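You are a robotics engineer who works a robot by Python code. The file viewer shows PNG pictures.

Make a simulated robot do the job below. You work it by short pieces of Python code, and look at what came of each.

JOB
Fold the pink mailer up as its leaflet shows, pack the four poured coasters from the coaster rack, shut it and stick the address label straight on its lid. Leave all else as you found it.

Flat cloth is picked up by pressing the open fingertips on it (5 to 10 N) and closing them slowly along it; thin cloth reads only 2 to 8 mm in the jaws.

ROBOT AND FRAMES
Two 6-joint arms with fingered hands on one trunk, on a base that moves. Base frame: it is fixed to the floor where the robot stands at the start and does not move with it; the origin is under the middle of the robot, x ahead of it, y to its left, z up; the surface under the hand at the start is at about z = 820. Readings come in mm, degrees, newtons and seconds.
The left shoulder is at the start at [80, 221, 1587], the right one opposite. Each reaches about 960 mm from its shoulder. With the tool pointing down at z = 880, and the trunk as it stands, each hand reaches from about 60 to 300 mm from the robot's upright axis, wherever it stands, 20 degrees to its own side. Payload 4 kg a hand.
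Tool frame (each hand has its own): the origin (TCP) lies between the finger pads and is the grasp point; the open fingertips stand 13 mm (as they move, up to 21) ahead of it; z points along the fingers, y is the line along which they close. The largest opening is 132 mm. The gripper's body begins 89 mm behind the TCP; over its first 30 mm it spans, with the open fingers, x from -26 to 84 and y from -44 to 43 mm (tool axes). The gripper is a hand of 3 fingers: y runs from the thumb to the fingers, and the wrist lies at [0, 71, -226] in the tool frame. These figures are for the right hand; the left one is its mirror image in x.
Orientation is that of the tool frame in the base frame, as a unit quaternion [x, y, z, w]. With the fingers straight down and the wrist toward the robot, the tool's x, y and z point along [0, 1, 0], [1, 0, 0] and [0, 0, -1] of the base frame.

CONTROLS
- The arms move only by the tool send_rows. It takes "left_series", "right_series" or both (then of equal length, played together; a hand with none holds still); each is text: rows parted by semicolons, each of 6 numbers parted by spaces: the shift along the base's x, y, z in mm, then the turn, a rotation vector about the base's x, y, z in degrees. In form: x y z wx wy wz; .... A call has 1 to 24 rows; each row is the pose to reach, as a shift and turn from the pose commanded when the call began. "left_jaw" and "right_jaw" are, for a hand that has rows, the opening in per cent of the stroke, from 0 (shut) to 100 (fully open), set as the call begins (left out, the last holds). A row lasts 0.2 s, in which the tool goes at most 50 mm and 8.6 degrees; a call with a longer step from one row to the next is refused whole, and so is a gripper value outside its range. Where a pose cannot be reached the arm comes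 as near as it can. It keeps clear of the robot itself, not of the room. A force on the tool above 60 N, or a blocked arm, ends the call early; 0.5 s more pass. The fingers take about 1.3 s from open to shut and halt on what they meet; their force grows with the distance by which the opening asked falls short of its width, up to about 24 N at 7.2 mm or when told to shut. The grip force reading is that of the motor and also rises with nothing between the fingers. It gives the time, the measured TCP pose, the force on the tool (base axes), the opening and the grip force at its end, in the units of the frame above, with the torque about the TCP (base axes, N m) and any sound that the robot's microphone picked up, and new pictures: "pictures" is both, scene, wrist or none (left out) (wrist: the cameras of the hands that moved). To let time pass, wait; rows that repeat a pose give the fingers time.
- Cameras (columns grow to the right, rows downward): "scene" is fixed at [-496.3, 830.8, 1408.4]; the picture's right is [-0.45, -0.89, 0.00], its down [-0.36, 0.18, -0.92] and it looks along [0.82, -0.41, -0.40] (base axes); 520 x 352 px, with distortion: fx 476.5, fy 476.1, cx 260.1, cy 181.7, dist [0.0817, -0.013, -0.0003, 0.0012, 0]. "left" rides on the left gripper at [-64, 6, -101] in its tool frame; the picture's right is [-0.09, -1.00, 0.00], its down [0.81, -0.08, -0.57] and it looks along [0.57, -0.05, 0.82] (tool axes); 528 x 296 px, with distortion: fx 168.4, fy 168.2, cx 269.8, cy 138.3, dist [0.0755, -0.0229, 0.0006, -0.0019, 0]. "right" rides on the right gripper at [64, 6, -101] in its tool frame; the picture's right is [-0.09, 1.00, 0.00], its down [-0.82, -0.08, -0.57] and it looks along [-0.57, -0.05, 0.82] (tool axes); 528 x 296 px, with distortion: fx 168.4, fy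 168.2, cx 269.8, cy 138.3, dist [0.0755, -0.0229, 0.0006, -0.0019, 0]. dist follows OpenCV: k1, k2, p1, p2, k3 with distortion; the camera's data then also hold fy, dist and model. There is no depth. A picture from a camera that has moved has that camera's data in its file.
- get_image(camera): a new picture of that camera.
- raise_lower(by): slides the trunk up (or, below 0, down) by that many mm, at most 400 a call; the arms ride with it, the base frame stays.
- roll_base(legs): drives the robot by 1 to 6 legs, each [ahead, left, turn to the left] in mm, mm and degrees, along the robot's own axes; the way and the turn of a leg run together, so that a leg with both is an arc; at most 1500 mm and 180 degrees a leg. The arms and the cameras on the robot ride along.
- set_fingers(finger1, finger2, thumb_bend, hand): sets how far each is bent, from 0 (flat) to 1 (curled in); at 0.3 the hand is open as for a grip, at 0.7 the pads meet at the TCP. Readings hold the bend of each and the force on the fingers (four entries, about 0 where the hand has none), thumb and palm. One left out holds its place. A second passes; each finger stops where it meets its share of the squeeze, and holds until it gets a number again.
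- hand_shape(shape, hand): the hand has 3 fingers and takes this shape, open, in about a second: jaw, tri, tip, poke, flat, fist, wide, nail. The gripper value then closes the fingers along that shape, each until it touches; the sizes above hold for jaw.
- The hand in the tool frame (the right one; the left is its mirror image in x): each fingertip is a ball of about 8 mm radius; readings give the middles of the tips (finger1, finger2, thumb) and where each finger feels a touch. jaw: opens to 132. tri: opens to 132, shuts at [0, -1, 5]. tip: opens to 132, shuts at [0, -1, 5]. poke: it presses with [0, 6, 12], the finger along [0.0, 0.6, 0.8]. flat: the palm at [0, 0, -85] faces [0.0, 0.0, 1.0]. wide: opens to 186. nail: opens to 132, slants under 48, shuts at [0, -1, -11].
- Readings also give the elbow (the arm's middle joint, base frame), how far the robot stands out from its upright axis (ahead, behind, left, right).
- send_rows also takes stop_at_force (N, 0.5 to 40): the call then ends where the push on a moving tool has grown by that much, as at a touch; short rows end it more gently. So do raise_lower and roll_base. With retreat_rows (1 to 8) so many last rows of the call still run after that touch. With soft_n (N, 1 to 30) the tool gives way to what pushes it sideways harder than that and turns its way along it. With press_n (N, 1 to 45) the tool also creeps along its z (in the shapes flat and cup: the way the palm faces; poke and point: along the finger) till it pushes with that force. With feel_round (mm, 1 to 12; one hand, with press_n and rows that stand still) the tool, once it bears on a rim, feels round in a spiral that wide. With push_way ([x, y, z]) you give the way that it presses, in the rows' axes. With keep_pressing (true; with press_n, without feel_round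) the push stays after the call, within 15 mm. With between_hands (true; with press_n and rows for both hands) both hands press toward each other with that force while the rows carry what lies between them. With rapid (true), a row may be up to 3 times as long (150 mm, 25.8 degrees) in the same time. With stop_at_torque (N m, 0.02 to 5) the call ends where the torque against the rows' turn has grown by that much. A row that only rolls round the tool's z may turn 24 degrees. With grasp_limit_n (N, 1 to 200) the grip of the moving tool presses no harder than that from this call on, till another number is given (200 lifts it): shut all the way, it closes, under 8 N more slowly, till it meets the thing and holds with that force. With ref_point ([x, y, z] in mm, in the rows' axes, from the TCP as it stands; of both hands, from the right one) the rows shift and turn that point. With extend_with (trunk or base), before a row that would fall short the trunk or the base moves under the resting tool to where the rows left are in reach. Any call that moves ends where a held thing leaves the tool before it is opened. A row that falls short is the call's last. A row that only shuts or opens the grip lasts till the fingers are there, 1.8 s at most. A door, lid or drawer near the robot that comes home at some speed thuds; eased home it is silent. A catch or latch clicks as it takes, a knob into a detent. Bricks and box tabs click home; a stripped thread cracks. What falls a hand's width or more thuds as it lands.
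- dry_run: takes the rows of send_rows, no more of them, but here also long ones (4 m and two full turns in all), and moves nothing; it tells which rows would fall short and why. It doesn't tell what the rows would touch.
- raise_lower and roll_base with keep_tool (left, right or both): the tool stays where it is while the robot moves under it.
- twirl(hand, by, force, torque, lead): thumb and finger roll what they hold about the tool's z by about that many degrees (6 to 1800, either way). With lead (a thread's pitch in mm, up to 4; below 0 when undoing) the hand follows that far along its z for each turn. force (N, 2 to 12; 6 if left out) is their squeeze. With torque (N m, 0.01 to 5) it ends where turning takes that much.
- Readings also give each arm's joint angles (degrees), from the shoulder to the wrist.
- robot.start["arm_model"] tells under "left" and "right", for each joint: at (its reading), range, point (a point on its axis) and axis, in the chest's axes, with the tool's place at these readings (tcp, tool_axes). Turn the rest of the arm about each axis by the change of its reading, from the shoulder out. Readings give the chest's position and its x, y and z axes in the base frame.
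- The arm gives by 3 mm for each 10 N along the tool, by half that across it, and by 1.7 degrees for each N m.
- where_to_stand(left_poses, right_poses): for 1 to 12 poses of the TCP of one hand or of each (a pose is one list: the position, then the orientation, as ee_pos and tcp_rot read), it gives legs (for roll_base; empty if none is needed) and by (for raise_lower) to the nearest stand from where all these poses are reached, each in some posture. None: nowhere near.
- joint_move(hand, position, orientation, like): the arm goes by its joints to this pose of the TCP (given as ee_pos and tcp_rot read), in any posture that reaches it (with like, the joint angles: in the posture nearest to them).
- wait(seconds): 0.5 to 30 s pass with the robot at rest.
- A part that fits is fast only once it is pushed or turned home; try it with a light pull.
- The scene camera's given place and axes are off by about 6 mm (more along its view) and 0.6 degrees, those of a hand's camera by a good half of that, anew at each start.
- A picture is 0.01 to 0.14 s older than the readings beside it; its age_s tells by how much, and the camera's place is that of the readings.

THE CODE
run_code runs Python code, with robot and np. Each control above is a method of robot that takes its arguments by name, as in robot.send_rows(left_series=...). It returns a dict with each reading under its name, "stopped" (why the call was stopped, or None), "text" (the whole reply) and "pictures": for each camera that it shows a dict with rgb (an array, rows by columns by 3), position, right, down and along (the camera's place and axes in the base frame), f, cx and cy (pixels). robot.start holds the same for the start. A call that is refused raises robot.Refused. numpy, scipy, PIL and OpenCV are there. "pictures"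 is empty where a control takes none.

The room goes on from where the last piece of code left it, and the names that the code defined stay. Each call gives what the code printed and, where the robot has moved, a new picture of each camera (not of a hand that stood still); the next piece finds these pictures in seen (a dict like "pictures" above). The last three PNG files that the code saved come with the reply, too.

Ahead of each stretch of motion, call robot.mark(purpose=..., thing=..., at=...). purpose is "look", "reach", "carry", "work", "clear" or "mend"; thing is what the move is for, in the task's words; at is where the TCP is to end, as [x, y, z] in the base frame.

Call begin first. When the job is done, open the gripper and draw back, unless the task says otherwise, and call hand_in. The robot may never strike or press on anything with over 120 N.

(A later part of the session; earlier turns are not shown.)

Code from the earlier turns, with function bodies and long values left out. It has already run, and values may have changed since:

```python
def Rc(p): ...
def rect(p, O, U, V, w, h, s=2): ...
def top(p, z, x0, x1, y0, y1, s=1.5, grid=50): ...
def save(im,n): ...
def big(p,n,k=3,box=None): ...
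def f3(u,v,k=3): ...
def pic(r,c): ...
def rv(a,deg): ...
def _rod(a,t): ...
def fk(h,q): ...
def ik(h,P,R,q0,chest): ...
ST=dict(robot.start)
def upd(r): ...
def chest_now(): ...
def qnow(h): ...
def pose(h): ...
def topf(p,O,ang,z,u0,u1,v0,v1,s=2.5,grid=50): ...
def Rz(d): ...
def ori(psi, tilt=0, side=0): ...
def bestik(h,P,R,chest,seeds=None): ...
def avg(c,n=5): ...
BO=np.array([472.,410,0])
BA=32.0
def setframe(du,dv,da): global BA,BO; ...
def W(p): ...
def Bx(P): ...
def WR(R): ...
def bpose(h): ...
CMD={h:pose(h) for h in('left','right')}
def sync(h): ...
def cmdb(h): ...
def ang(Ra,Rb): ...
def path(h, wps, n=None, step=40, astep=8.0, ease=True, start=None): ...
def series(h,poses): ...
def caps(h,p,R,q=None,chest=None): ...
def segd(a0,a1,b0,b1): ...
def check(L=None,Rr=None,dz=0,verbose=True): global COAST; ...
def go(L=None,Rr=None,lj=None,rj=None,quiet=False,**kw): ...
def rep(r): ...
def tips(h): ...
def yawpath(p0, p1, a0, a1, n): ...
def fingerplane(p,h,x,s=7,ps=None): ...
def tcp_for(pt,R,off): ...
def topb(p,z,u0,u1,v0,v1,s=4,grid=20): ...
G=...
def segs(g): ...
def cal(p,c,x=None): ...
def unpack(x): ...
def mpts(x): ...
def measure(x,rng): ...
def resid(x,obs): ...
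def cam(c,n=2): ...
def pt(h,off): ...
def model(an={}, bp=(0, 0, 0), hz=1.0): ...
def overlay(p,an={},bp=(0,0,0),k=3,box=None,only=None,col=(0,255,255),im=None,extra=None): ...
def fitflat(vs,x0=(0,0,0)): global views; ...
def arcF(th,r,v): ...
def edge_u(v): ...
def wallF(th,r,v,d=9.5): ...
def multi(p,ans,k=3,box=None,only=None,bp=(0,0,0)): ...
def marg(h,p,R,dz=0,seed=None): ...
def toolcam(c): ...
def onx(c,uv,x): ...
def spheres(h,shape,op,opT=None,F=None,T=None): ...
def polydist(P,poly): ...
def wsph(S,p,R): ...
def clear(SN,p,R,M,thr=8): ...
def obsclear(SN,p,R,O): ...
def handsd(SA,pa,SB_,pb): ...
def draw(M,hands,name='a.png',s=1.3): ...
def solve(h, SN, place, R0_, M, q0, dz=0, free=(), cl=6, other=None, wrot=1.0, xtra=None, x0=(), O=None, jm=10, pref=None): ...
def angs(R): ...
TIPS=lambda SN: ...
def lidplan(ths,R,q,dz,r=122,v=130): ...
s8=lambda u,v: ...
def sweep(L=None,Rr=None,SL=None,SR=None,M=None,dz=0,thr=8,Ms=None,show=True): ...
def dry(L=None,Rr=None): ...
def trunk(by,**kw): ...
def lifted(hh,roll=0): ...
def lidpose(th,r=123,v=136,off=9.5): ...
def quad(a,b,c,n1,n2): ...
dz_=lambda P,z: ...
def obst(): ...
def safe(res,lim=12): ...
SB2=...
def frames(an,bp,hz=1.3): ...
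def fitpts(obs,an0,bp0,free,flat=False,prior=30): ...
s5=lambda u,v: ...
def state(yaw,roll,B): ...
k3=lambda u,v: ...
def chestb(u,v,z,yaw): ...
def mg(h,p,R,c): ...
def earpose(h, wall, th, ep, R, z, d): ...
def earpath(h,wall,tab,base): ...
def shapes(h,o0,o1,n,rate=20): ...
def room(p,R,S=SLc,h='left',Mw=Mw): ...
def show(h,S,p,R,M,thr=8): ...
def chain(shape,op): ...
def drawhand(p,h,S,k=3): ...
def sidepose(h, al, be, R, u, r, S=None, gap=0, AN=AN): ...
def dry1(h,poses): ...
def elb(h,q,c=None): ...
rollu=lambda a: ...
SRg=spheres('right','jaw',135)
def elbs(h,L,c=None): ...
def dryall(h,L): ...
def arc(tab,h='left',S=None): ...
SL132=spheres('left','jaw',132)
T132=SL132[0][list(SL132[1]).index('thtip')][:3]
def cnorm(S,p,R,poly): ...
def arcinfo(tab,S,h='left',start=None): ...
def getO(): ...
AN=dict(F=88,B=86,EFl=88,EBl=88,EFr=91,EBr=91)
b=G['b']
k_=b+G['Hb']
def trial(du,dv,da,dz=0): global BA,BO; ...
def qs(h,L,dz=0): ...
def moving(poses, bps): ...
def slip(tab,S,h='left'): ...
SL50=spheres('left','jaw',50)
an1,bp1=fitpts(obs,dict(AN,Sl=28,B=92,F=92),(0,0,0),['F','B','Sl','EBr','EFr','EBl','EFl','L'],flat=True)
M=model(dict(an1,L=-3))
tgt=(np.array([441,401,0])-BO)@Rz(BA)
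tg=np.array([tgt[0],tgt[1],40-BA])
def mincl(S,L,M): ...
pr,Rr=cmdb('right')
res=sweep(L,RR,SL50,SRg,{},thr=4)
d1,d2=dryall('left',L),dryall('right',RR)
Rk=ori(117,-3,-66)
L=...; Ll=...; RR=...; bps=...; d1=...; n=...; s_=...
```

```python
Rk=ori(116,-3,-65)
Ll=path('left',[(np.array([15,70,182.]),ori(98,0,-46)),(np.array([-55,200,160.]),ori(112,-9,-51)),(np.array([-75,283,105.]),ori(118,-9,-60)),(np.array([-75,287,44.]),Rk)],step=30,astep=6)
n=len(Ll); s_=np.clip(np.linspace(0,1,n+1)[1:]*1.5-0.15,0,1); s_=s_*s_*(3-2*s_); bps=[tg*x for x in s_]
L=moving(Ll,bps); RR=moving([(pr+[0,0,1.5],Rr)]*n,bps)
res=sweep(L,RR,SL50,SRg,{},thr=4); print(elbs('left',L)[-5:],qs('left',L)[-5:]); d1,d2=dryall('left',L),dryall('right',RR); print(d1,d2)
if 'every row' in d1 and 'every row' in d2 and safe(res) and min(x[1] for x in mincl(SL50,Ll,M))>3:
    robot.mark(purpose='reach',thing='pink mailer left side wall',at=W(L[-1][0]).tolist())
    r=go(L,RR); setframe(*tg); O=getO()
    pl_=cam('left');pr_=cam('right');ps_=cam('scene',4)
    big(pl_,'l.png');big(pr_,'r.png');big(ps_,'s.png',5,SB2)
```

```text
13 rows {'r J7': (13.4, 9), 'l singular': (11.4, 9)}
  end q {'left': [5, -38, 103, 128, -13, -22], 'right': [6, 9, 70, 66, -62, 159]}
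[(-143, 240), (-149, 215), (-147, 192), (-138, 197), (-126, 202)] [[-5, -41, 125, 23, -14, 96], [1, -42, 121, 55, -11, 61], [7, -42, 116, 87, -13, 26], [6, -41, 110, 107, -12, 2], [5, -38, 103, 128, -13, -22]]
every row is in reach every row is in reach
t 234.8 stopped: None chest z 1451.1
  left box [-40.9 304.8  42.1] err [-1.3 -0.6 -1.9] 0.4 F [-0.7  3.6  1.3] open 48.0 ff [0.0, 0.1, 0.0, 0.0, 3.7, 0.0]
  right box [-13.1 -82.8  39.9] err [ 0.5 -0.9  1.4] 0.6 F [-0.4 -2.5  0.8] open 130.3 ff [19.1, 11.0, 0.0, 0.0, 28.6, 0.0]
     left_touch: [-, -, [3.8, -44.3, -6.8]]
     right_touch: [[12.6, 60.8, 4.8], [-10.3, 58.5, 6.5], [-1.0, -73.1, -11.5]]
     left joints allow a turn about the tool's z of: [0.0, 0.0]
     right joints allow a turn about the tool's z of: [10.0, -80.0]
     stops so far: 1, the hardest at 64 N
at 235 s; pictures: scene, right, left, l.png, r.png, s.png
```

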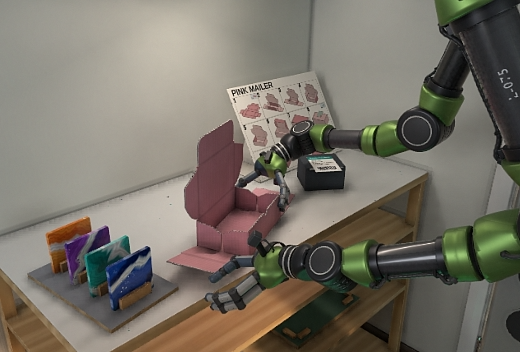

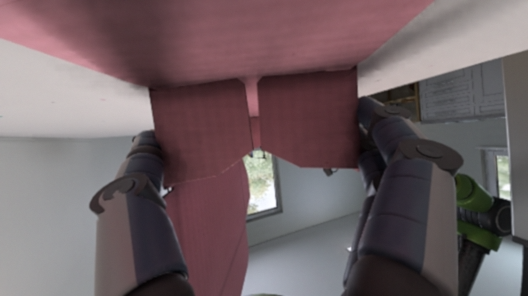

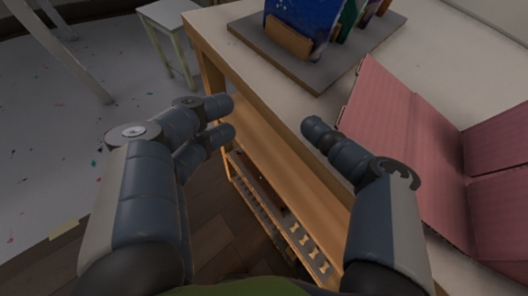

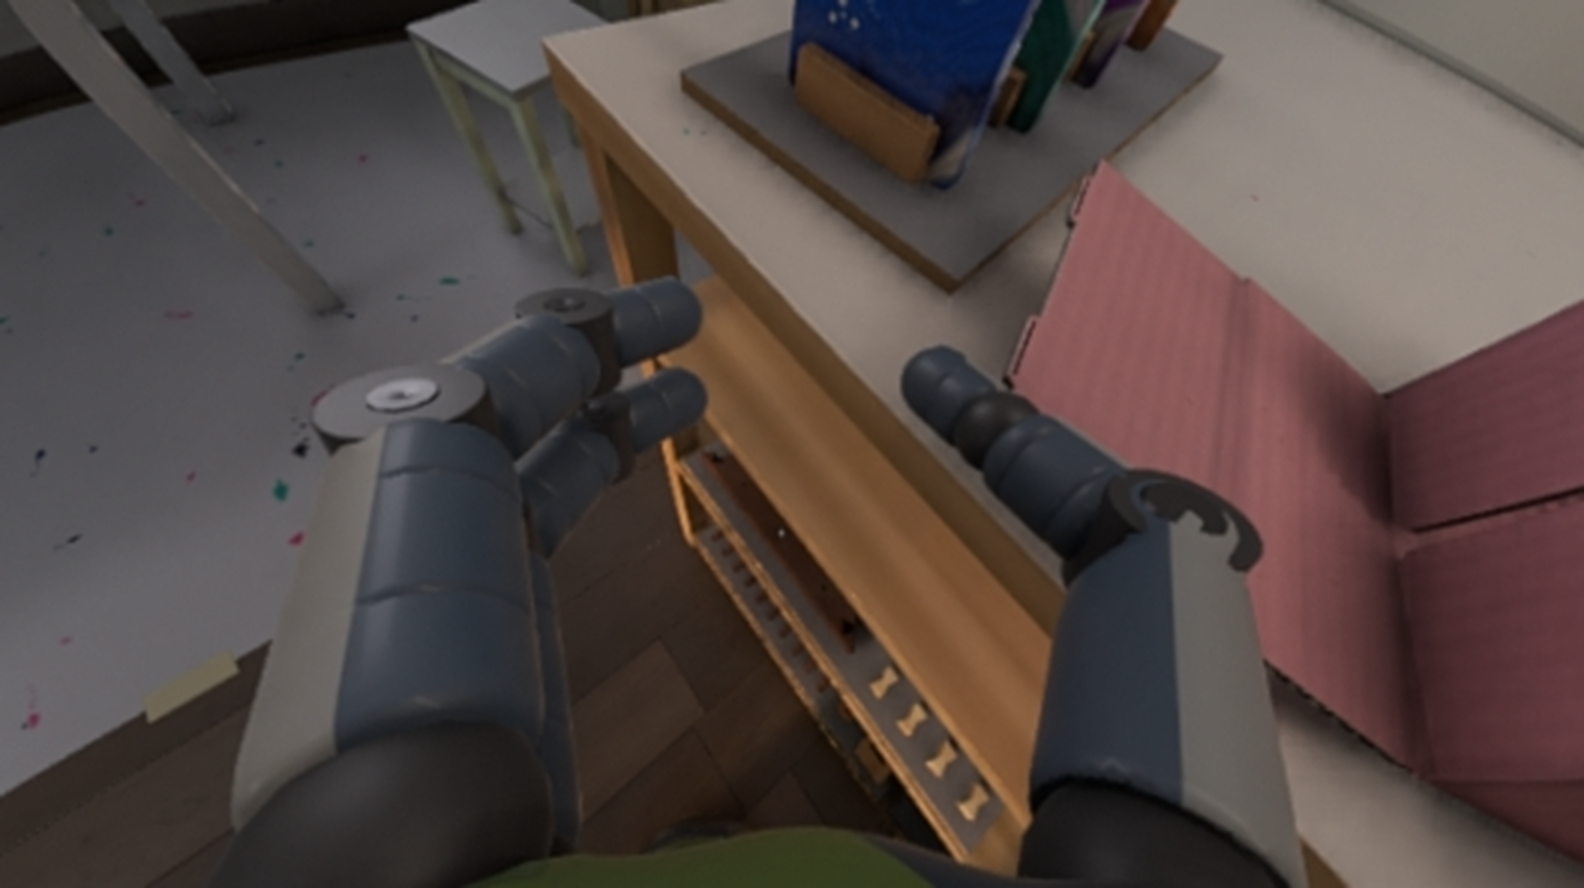

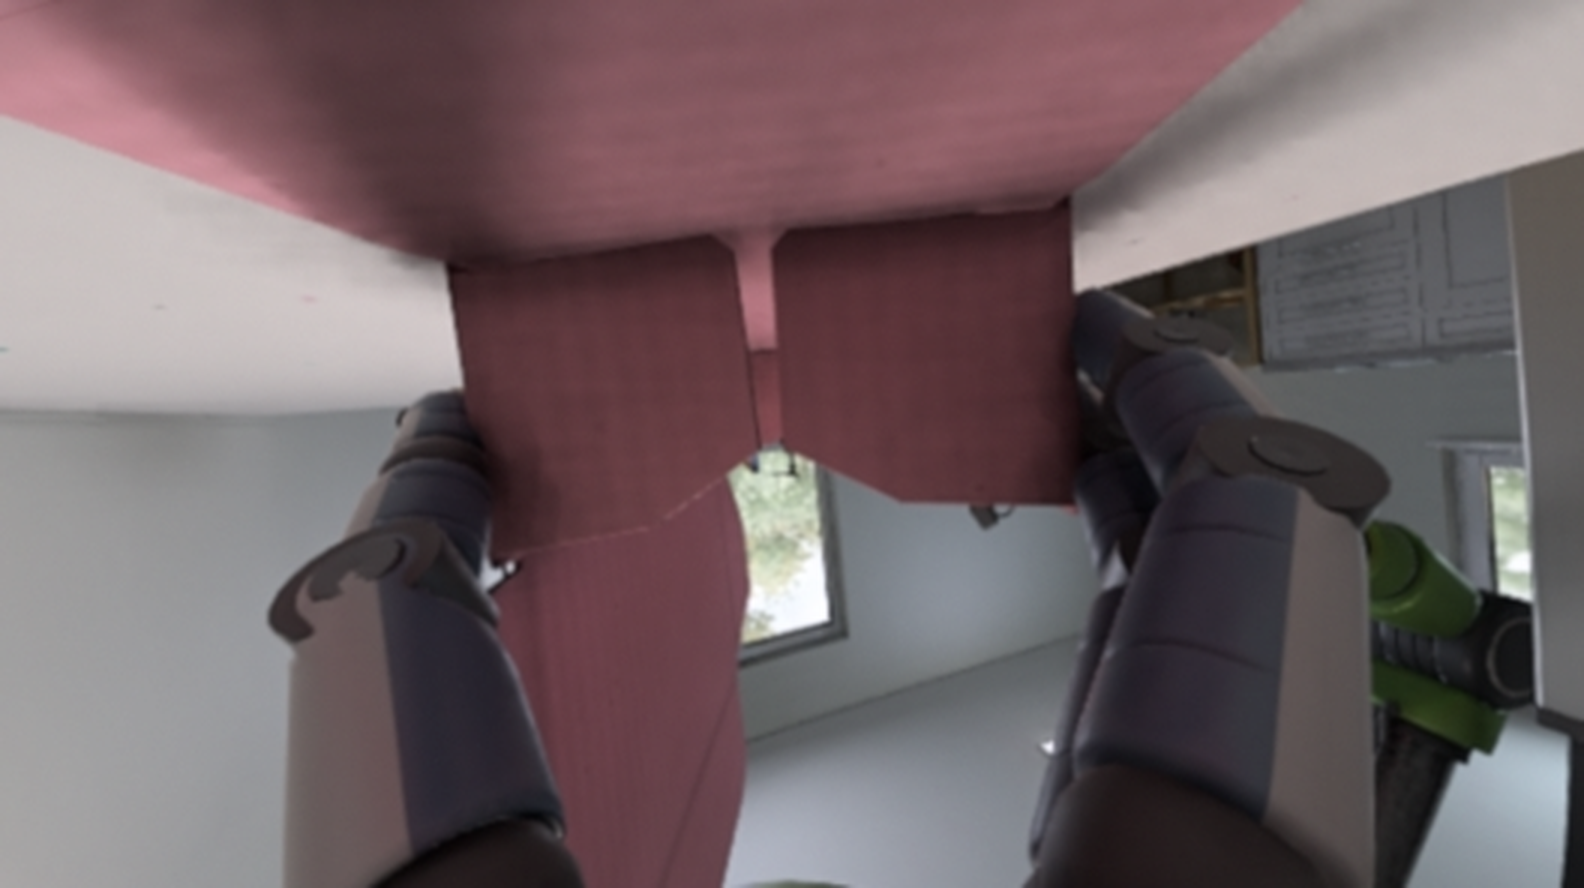

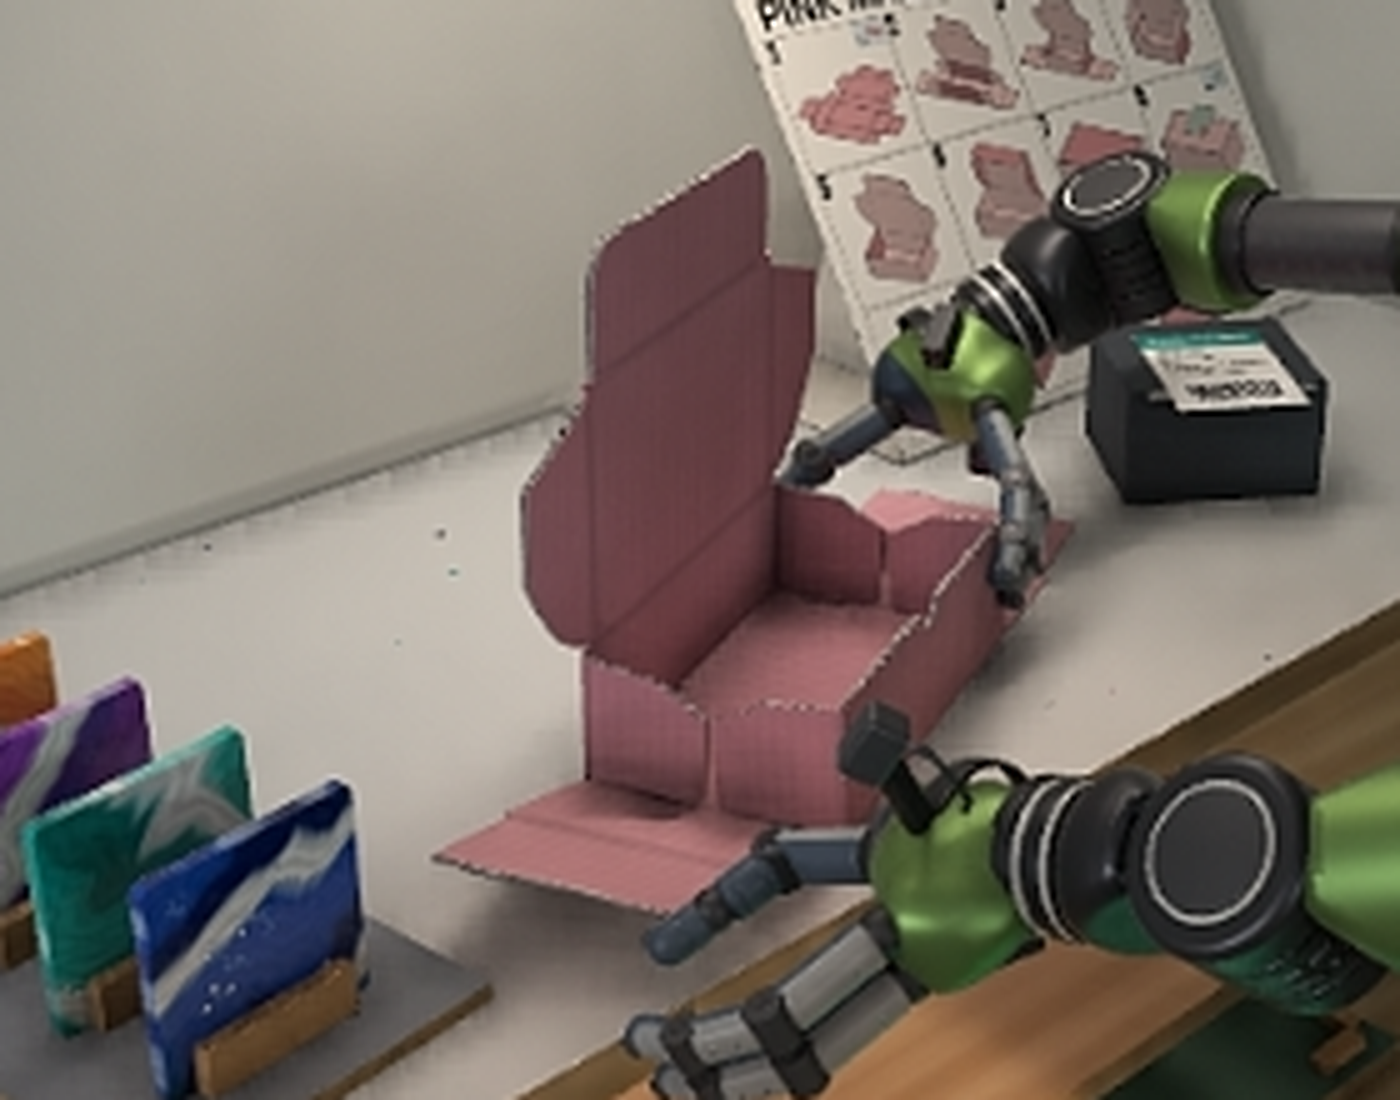

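```python
obs=[(pr_,k3(446,261),'base',b,-107),(pr_,k3(1072,192),'base',-b,-107),
(pr_,k3(492,563),'EBr',132.5,-G['e']),(pr_,k3(758,450),'EBr',b+49,-G['eo']),(pr_,k3(655,526),'EBr',130.3,-143),
(pr_,k3(782,445),'EFr',-b-49,-G['eo']),(pr_,k3(898,500),'EFr',-130.3,-143),(pr_,k3(1076,508),'EFr',-133.5,-G['e']),
(ps_,s5(590,382),'L',G['lid'],G['w']),(ps_,s5(768,260),'L',G['lid'],-G['w']),(ps_,s5(591,641),'L',k_,G['w']),(ps_,s5(777,483),'L',k_,-G['w']),(ps_,s5(432,857),'Il',61,G['so']),(ps_,s5(815,269),'Wr',237,-G['wo']),(ps_,s5(523,490),'Wl',237,G['wo']),(ps_,s5(843,711),'F',-134.8,G['e']),(ps_,s5(588,780),'base',b,107),(ps_,s5(1075,525),'Ir',-61,-G['so']),
(pl_,k3(1103,161),'Il',61,G['so']),(pl_,k3(1380,393),'base',b,107),(pl_,k3(1420,776),'base',-b,107),(pl_,k3(1250,279),'Sl',67.5,176.3),(pl_,k3(1008,380),'Il',-46,G['so']+2)]
an1,bp1=fitpts(obs,dict(an1,Sl=15,L=0),(0,0,0),['F','B','Sl','Il','L'],flat=True)
setframe(*bp1); O=getO(); print(BO,BA); M=model(an1)
for h in CMD: print(h,np.round(bpose(h)[0],1),np.round(cmdb(h)[0],1),angs(bpose(h)[1]),np.round(tips(h),1).tolist())
p,R=bpose('left'); print('touch',[np.round(p+R@np.array(t),1).tolist() for t in ST['left_touch'] if t]); print(np.round(M['Il'][[0,1,3,10]],1)); print(clear(SL50,p,R,M,15))
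save(overlay(ps_,an1,(0,0,0),k=5,box=SB2),'s.png'); save(drawhand(pl_,'left',SL50),'l.png')
print(chain('jaw',50),chain('jaw',132))
```

```text
bp [1.7 2.2 1.2] {'F': 92.5, 'B': 90.9, 'EFl': 88.6, 'EBl': 89.1, 'EFr': 86.3, 'EBr': 90.9, 'Sl': 17.5, 'L': 1.7, 'Il': -0.2} err [0.6 1.1 2.5 0.6 1.5 1.8 1.1 0.7 1.1 1.2 0.8 2.5 0.2 0.4 0.8 1.5 1.  0.3
 0.6 0.9 0.3 1.  0.8]
[440.84854052 403.77110781   0.        ] 41.20037740437856
left [-71.9 285.6  42.1] [-70.7 286.3  44. ] [115, -3, -65] [[-77.0, 320.2, 48.6], [-86.4, 314.6, 28.2], [-55.3, 258.8, 41.9]]
right [ -7.  -97.5  39.9] [ -7.5 -96.6  38.5] [-180, 1, -56] [[-71.4, -100.6, 29.0], [-72.1, -85.3, 47.5], [77.1, -97.1, 37.6]]
touch [[-60.2, 242.2, 43.8]]
[[-63.7 179.5  23.5]
 [-61.  242.7  43.2]
 [-45.  245.6  44.1]
 [ 61.  242.7  43.2]]
{('thtip', 'Il'): 5.1, ('th3', 'Il'): -1.8, ('th2', 'Il'): -2.6}
([(30, -95), (np.float64(50.15175560404682), np.float64(-45.95774647887324)), (np.float64(40.811148581630626), np.float64(-16.112676056338028)), (33.0, 5)], [(-30, -95), (np.float64(-50.72922039277921), np.float64(-42.80281690140845)), (np.float64(-38.61396548303908), np.float64(-12.845070422535212)), (-33.0, 4)]) ([(30, -95), (np.float64(57.0), np.float64(-50.0)), (np.float64(66.0), np.float64(-19.0)), (74.0, 5)], [(-30, -95), (np.float64(-57.0), np.float64(-48.0)), (np.float64(-69.0), np.float64(-14.0)), (-74.0, 4)])
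at 235 s; pictures: s.png, l.png
```

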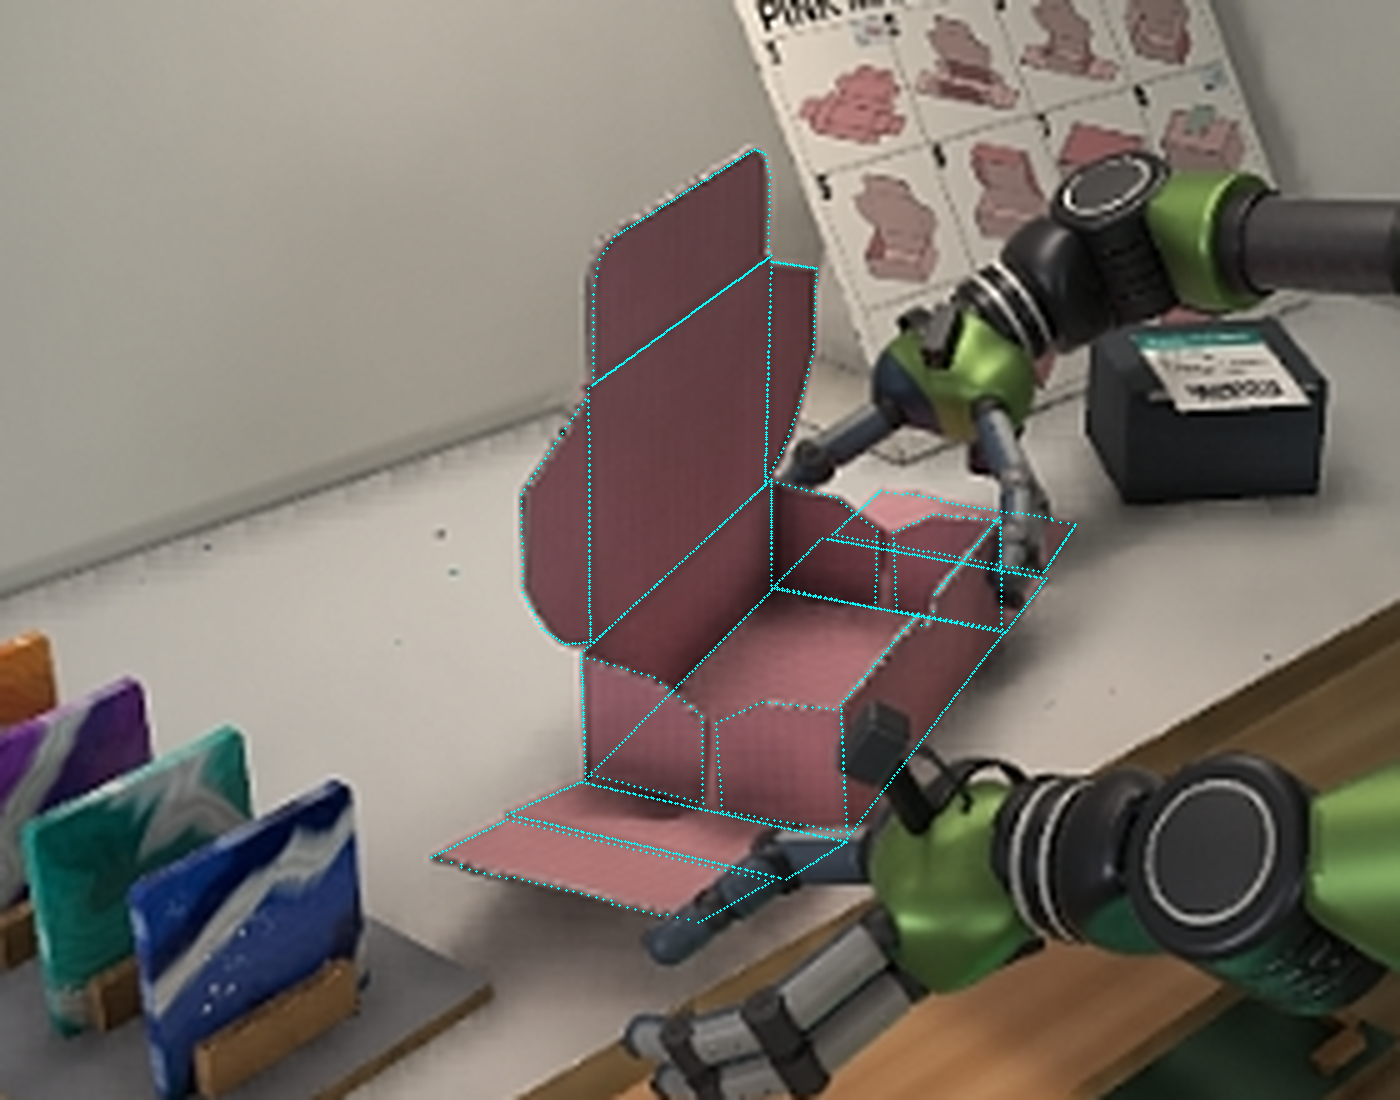

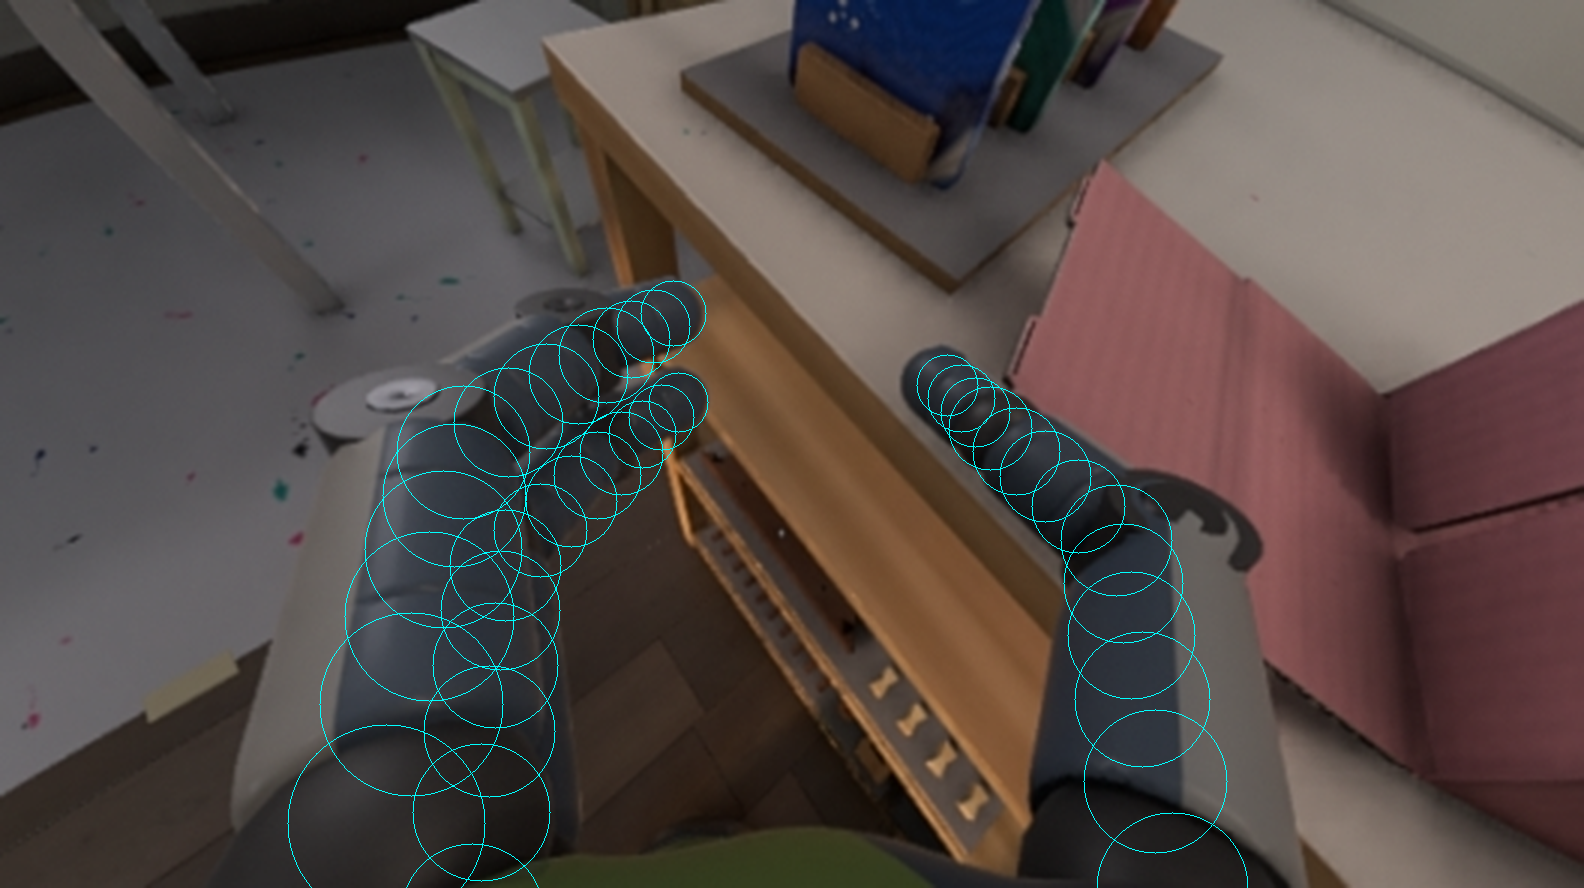

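```python
ch=chest_now(); AN.update(F=92,B=91.5,L=1)
Rk=ori(116,-3,-65); p0,R0l=cmdb('left')
pU,RU,_,_=sidepose('left',17,0,Rk,-38,54,S=SL132,gap=1.5); print(pU, pU+Rk@np.array(T132))
L=path('left',[(p0+[-8,5,-2],Rk),(np.array([p0[0]-8,p0[1]+5,pU[2]]),Rk),(pU,Rk)],n=6)
for al in(17,22):
    Mx=model(dict(an1,Sl=al)); print(mincl(SL50,L,Mx))
    print([min(clear(spheres('left','jaw',o),pU,Rk,{'Il':Mx['Il']},50).values()) for o in(50,70,90,110,132)])
print(elbs('left',L),qs('left',L),dryall('left',L)); print([edge_u(v) for v in(230,300,360)])
TAB1=[(17,0,116,-3,-65,-38,54),(30,0,115,-3,-65,-37,52),(43,0,114,-5,-63,-36,50),(54,0,113,-7,-61,-35,48),(64,0,111,-10,-58,-33,46)]
A1=slip(TAB1,SL132); L1=path('left',A1[1:],n=10,start=(pU,Rk)); print(elbs('left',L1),qs('left',L1)); print(dryall('left',L+L1))
```

```text
[-73.69212768 303.28270359  13.87985685] [-38.         238.37277301  16.0645613 ]
[(('th2', 'Il'), 3.9), (('th2', 'Il'), 2.9), (('f2tip', 'table'), 3.6), (('f2tip', 'table'), -4.9), (('f2tip', 'table'), -8.8), (('f2tip', 'table'), -8.8)]
[-8.8, -9.3, -9.9, -10.4, -11.0]
[(('th2', 'Il'), 5.1), (('th2', 'Il'), 8.1), (('f2tip', 'table'), 3.6), (('f2tip', 'table'), -4.9), (('f2tip', 'table'), -8.8), (('f2tip', 'table'), -8.8)]
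[-8.8, -9.3, -9.9, -10.4, -11.0]
[(-132, 204), (-129, 204), (-125, 204), (-121, 205), (-117, 195), (-112, 177)] [[4, -39, 103, 135, -12, -30], [4, -39, 102, 139, -13, -34], [4, -38, 100, 143, -14, -37], [4, -37, 98, 145, -15, -40], [7, -37, 97, 138, -17, -33], [13, -37, 97, 125, -20, -23]] left hand would fall short: row 6 (row 6: the arm would meet the robot's body; short by 3.0 mm and 0.0 degrees; the last pose is in reach with the trunk moved by 50.0 mm; with extend_with the robot lo
[np.float64(-57.50210286902605), np.float64(-28.14812457979929), np.float64(-2.987571760462131)]
17 0 th2 at u,r [-61.  54.] slip  tcp [-74. 303.  15.] {'f2tip-table': -9.5, 'f23-table': -6.5, 'f22-table': -1.0}
30 0 th2 at u,r [-61.  55.] slip [1. 3.] tcp [-72. 295.  44.] {}
43 0 th2 at u,r [-61.  57.] slip [1. 4.] tcp [-69. 280.  67.] {}
54 0 th2 at u,r [-60.  57.] slip [1. 3.] tcp [-67. 262.  83.] {}
64 0 th2 at u,r [-58.  58.] slip [2. 3.] tcp [-62. 242.  92.] {}
[(-117, 180), (-122, 183), (-127, 186), (-131, 191), (-135, 196), (-138, 202), (-140, 210), (-140, 216), (-140, 218), (-139, 220)] [[12, -37, 99, 123, -19, -20], [10, -38, 101, 121, -17, -17], [9, -39, 104, 118, -16, -14], [8, -39, 106, 114, -15, -8], [6, -40, 108, 109, -14, -2], [5, -40, 110, 103, -12, 5], [2, -41, 112, 98, -11, 13], [1, -41, 113, 91, -10, 22], [0, -41, 115, 84, -11, 30], [0, -41, 116, 79, -13, 37]]
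left hand would fall short: row 6, 7 (row 6: the arm would meet the robot's body; short by 3.0 mm and 0.0 degrees; another posture of the arm reaches the last pose; with extend_with the robot looks fo
at 235 s; pictures: scene
```

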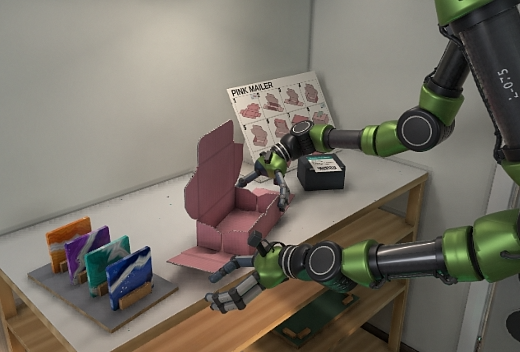

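```python
Rk=ori(116,-2,-65); pU,RU,_,_=sidepose('left',19,0,Rk,-40,50,S=SL132,gap=1.0); print(pU, pU+Rk@np.array(T132))
L=path('left',[(p0+[-8,5,-2],Rk),(np.array([p0[0]-7,p0[1]+7,pU[2]+2]),Rk),(pU,Rk)],n=5)
print([clear(SL50,p,R,{'Il':M['Il']},6) for p,R in L]); print(elbs('left',L),qs('left',L)); d1=dryall('left',L); print(d1)
if 'every row' in d1:
    robot.mark(purpose='reach',thing='pink mailer left side wall',at=W(L[-1][0]).tolist())
    r=go(L); pl_=cam('left'); ps_=cam('scene',4); save(multi(pl_,[dict(an1,Sl=17),dict(an1,Sl=24)],k=3,only=['Il']),'l.png'); save(multi(ps_,[dict(an1,Sl=17),dict(an1,Sl=24)],k=5,box=SB2,only=['Il']),'s.png')
```

```text
[-75.70390222 298.68599902  19.11354166] [-40.         233.75192704  20.00666116]
[{('th3', 'Il'): 3.6, ('th2', 'Il'): 2.4}, {('th3', 'Il'): 5.4, ('th2', 'Il'): 3.2}, {('th2', 'Il'): 4.8}, {('f23', 'table'): 2.6, ('f2tip', 'table'): 0.3}, {('f2tip', 'table'): -3.0, ('f23', 'table'): -0.6, ('f22', 'table'): 3.6}]
[(-131, 206), (-130, 206), (-126, 204), (-122, 203), (-118, 190)] [[4, -39, 104, 135, -11, -29], [4, -39, 103, 138, -11, -33], [4, -38, 101, 140, -12, -35], [5, -38, 99, 141, -14, -36], [9, -37, 98, 131, -16, -28]]
every row is in reach
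t 236.5 stopped: None chest z 1451.1
  left box [-76.4 297.8  20. ] err [-0.7 -0.9  0.9] 0.3 F [-0.   0.3  0.3] open 50.9 ff [0.1, 0.0, 0.0, 0.0, 0.1, 0.0]
  right box [ -7.8 -95.4  38.8] err [-0.3  1.2  0.3] 0.6 F [ 0.1 -0.3  1.3] open 130.3 ff [18.9, 11.2, 0.0, 0.0, 28.2, 0.0]
     right_touch: [[12.4, 59.8, 4.2], [-11.0, 59.0, 5.8], [-0.7, -73.4, -9.8]]
     left joints allow a turn about the tool's z of: [0.0, 0.0]
     stops so far: 1, the hardest at 64 N
at 236 s; pictures: scene, left, l.png, s.png
```

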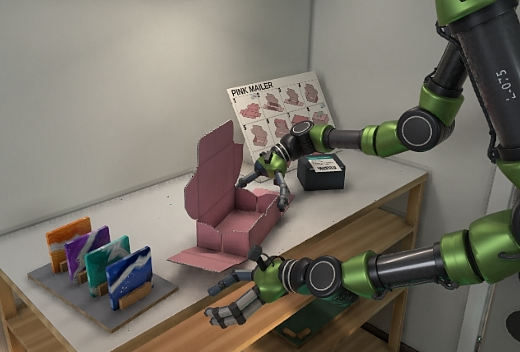

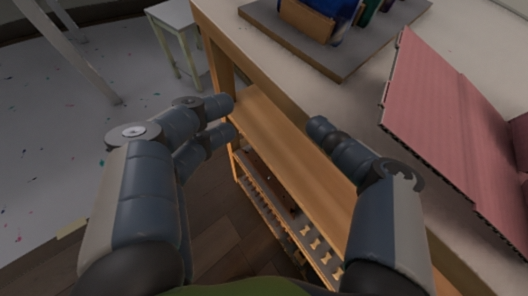

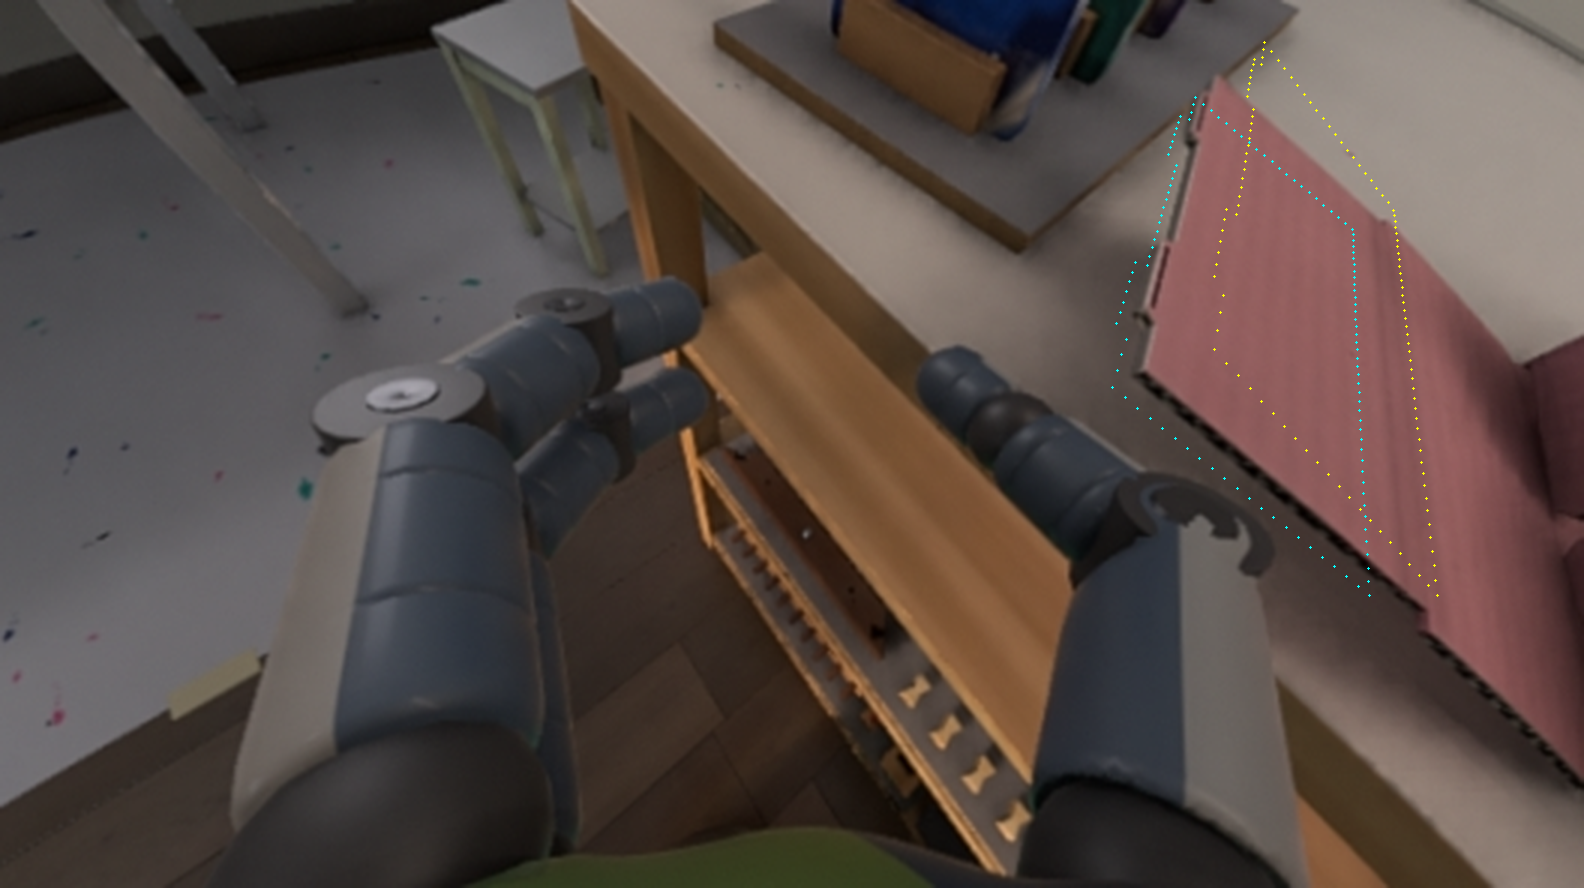

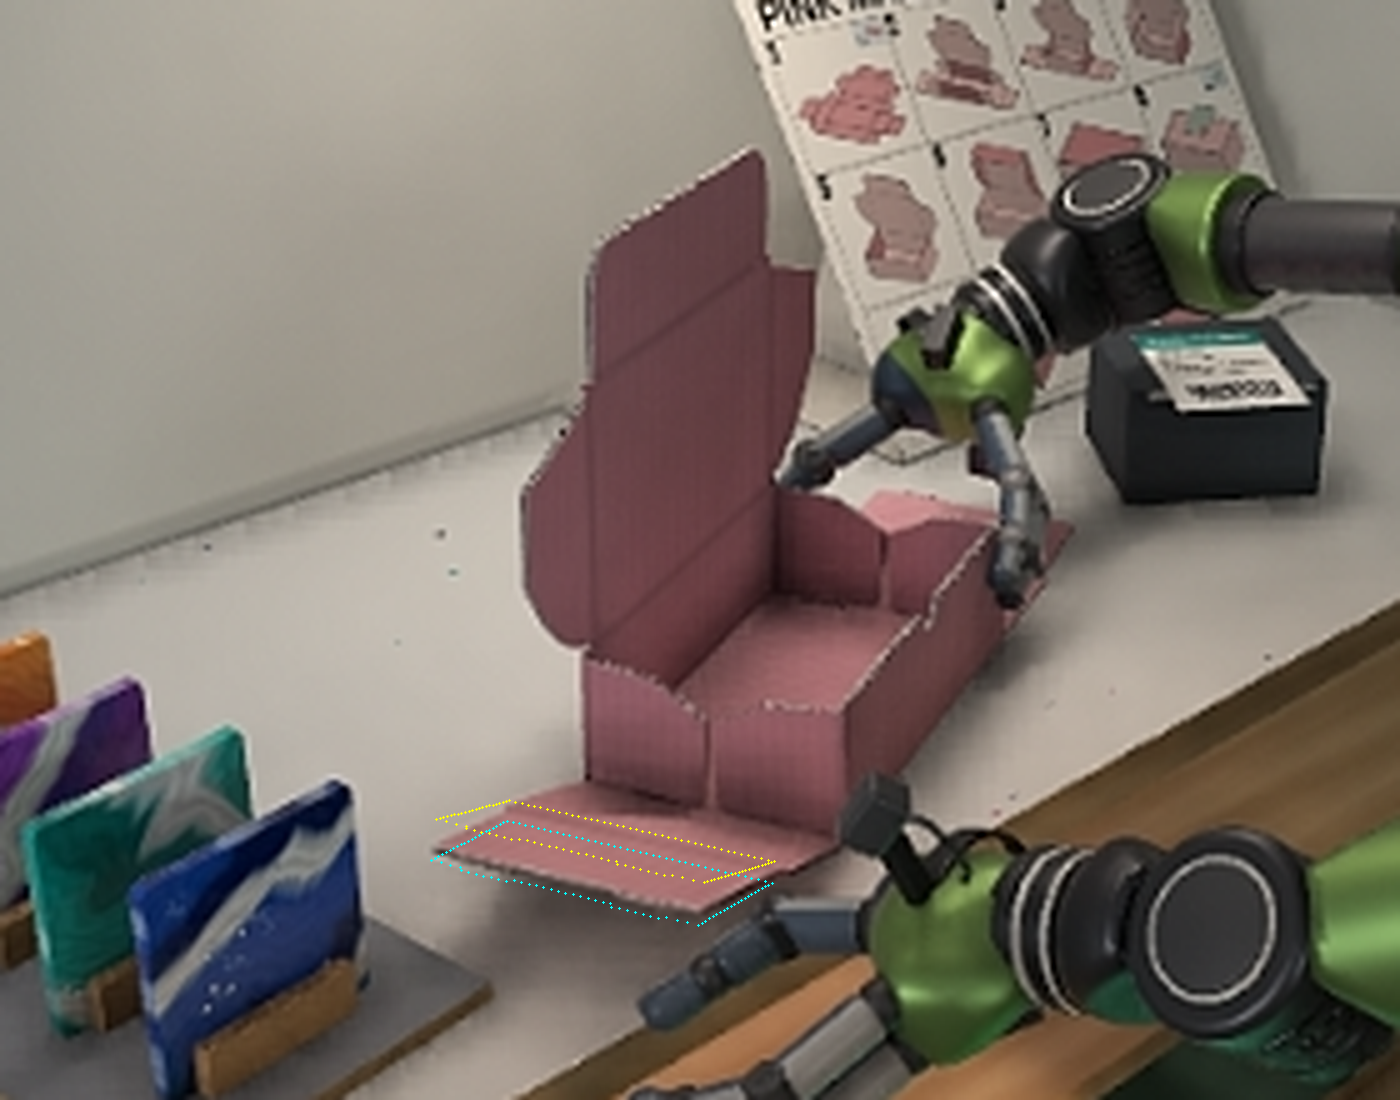

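```python
TAB1=[(19,0,116,-2,-65,-40,50),(31,0,115,-3,-65,-38,48),(43,0,114,-5,-63,-36,45),(54,0,113,-7,-61,-34,42),(65,0,111,-10,-58,-32,39)]
A1=slip(TAB1,SL132); L1=[cmdb('left')]*3+path('left',A1[1:],n=9); print(elbs('left',L1),qs('left',L1)[-1]); d1=dryall('left',L1); print(d1)
if 'every row' in d1:
    robot.mark(purpose='work',thing='pink mailer left side wall',at=W(L1[-1][0]).tolist())
    r=go(L1,lj=100)
    pl_=cam('left');pr_=cam('right',8);ps_=cam('scene',4)
    big(pl_,'l.png');big(pr_,'r.png',12,(225,140,315,215));save(overlay(ps_,dict(an1,Sl=65),(0,0,0),k=5,box=SB2,only=['Il','Sl','Wl']),'s.png')
```

```text
19 0 th2 at u,r [-62.  51.] slip  tcp [-76. 298.  20.] {'f23-table': -0.5, 'f2tip-table': -3.5}
31 0 th2 at u,r [-62.  51.] slip [2. 3.] tcp [-73. 290.  44.] {}
43 0 th2 at u,r [-61.  52.] slip [2. 3.] tcp [-69. 276.  63.] {}
54 0 th2 at u,r [-61.  54.] slip [2. 2.] tcp [-66. 259.  78.] {}
65 0 th2 at u,r [-61.  55.] slip [2. 3.] tcp [-61. 238.  87.] {}
[(-118, 189), (-118, 189), (-118, 189), (-123, 192), (-127, 194), (-130, 198), (-134, 203), (-136, 209), (-137, 216), (-138, 223), (-137, 225), (-136, 227)] [-2, -40, 115, 80, -11, 36]
every row is in reach
t 240.3 stopped: None chest z 1451.1
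  left box [-61.9 237.7  87.4] err [-0.5  0.   0.3] 0.4 F [-1.   0.4 -0.8] open 131.1 ff [0.0, 0.0, 0.0, 0.0, 0.8, 0.0]
  right box [ -7.8 -95.4  38.8] err [-0.2  1.3  0.3] 0.6 F [ 0.  -0.6  1.4] open 130.3 ff [19.1, 11.0, 0.1, 0.0, 28.2, 0.1]
     left_touch: [-, -, [0.2, -75.6, -32.5]]
     right_touch: [[12.1, 60.0, 5.3], [-10.5, 58.2, 6.7], [-1.7, -73.0, -10.1]]
     left joints allow a turn about the tool's z of: [0.0, 0.0]
     stops so far: 1, the hardest at 64 N
at 240 s; pictures: scene, left, l.png, r.png, s.png
```

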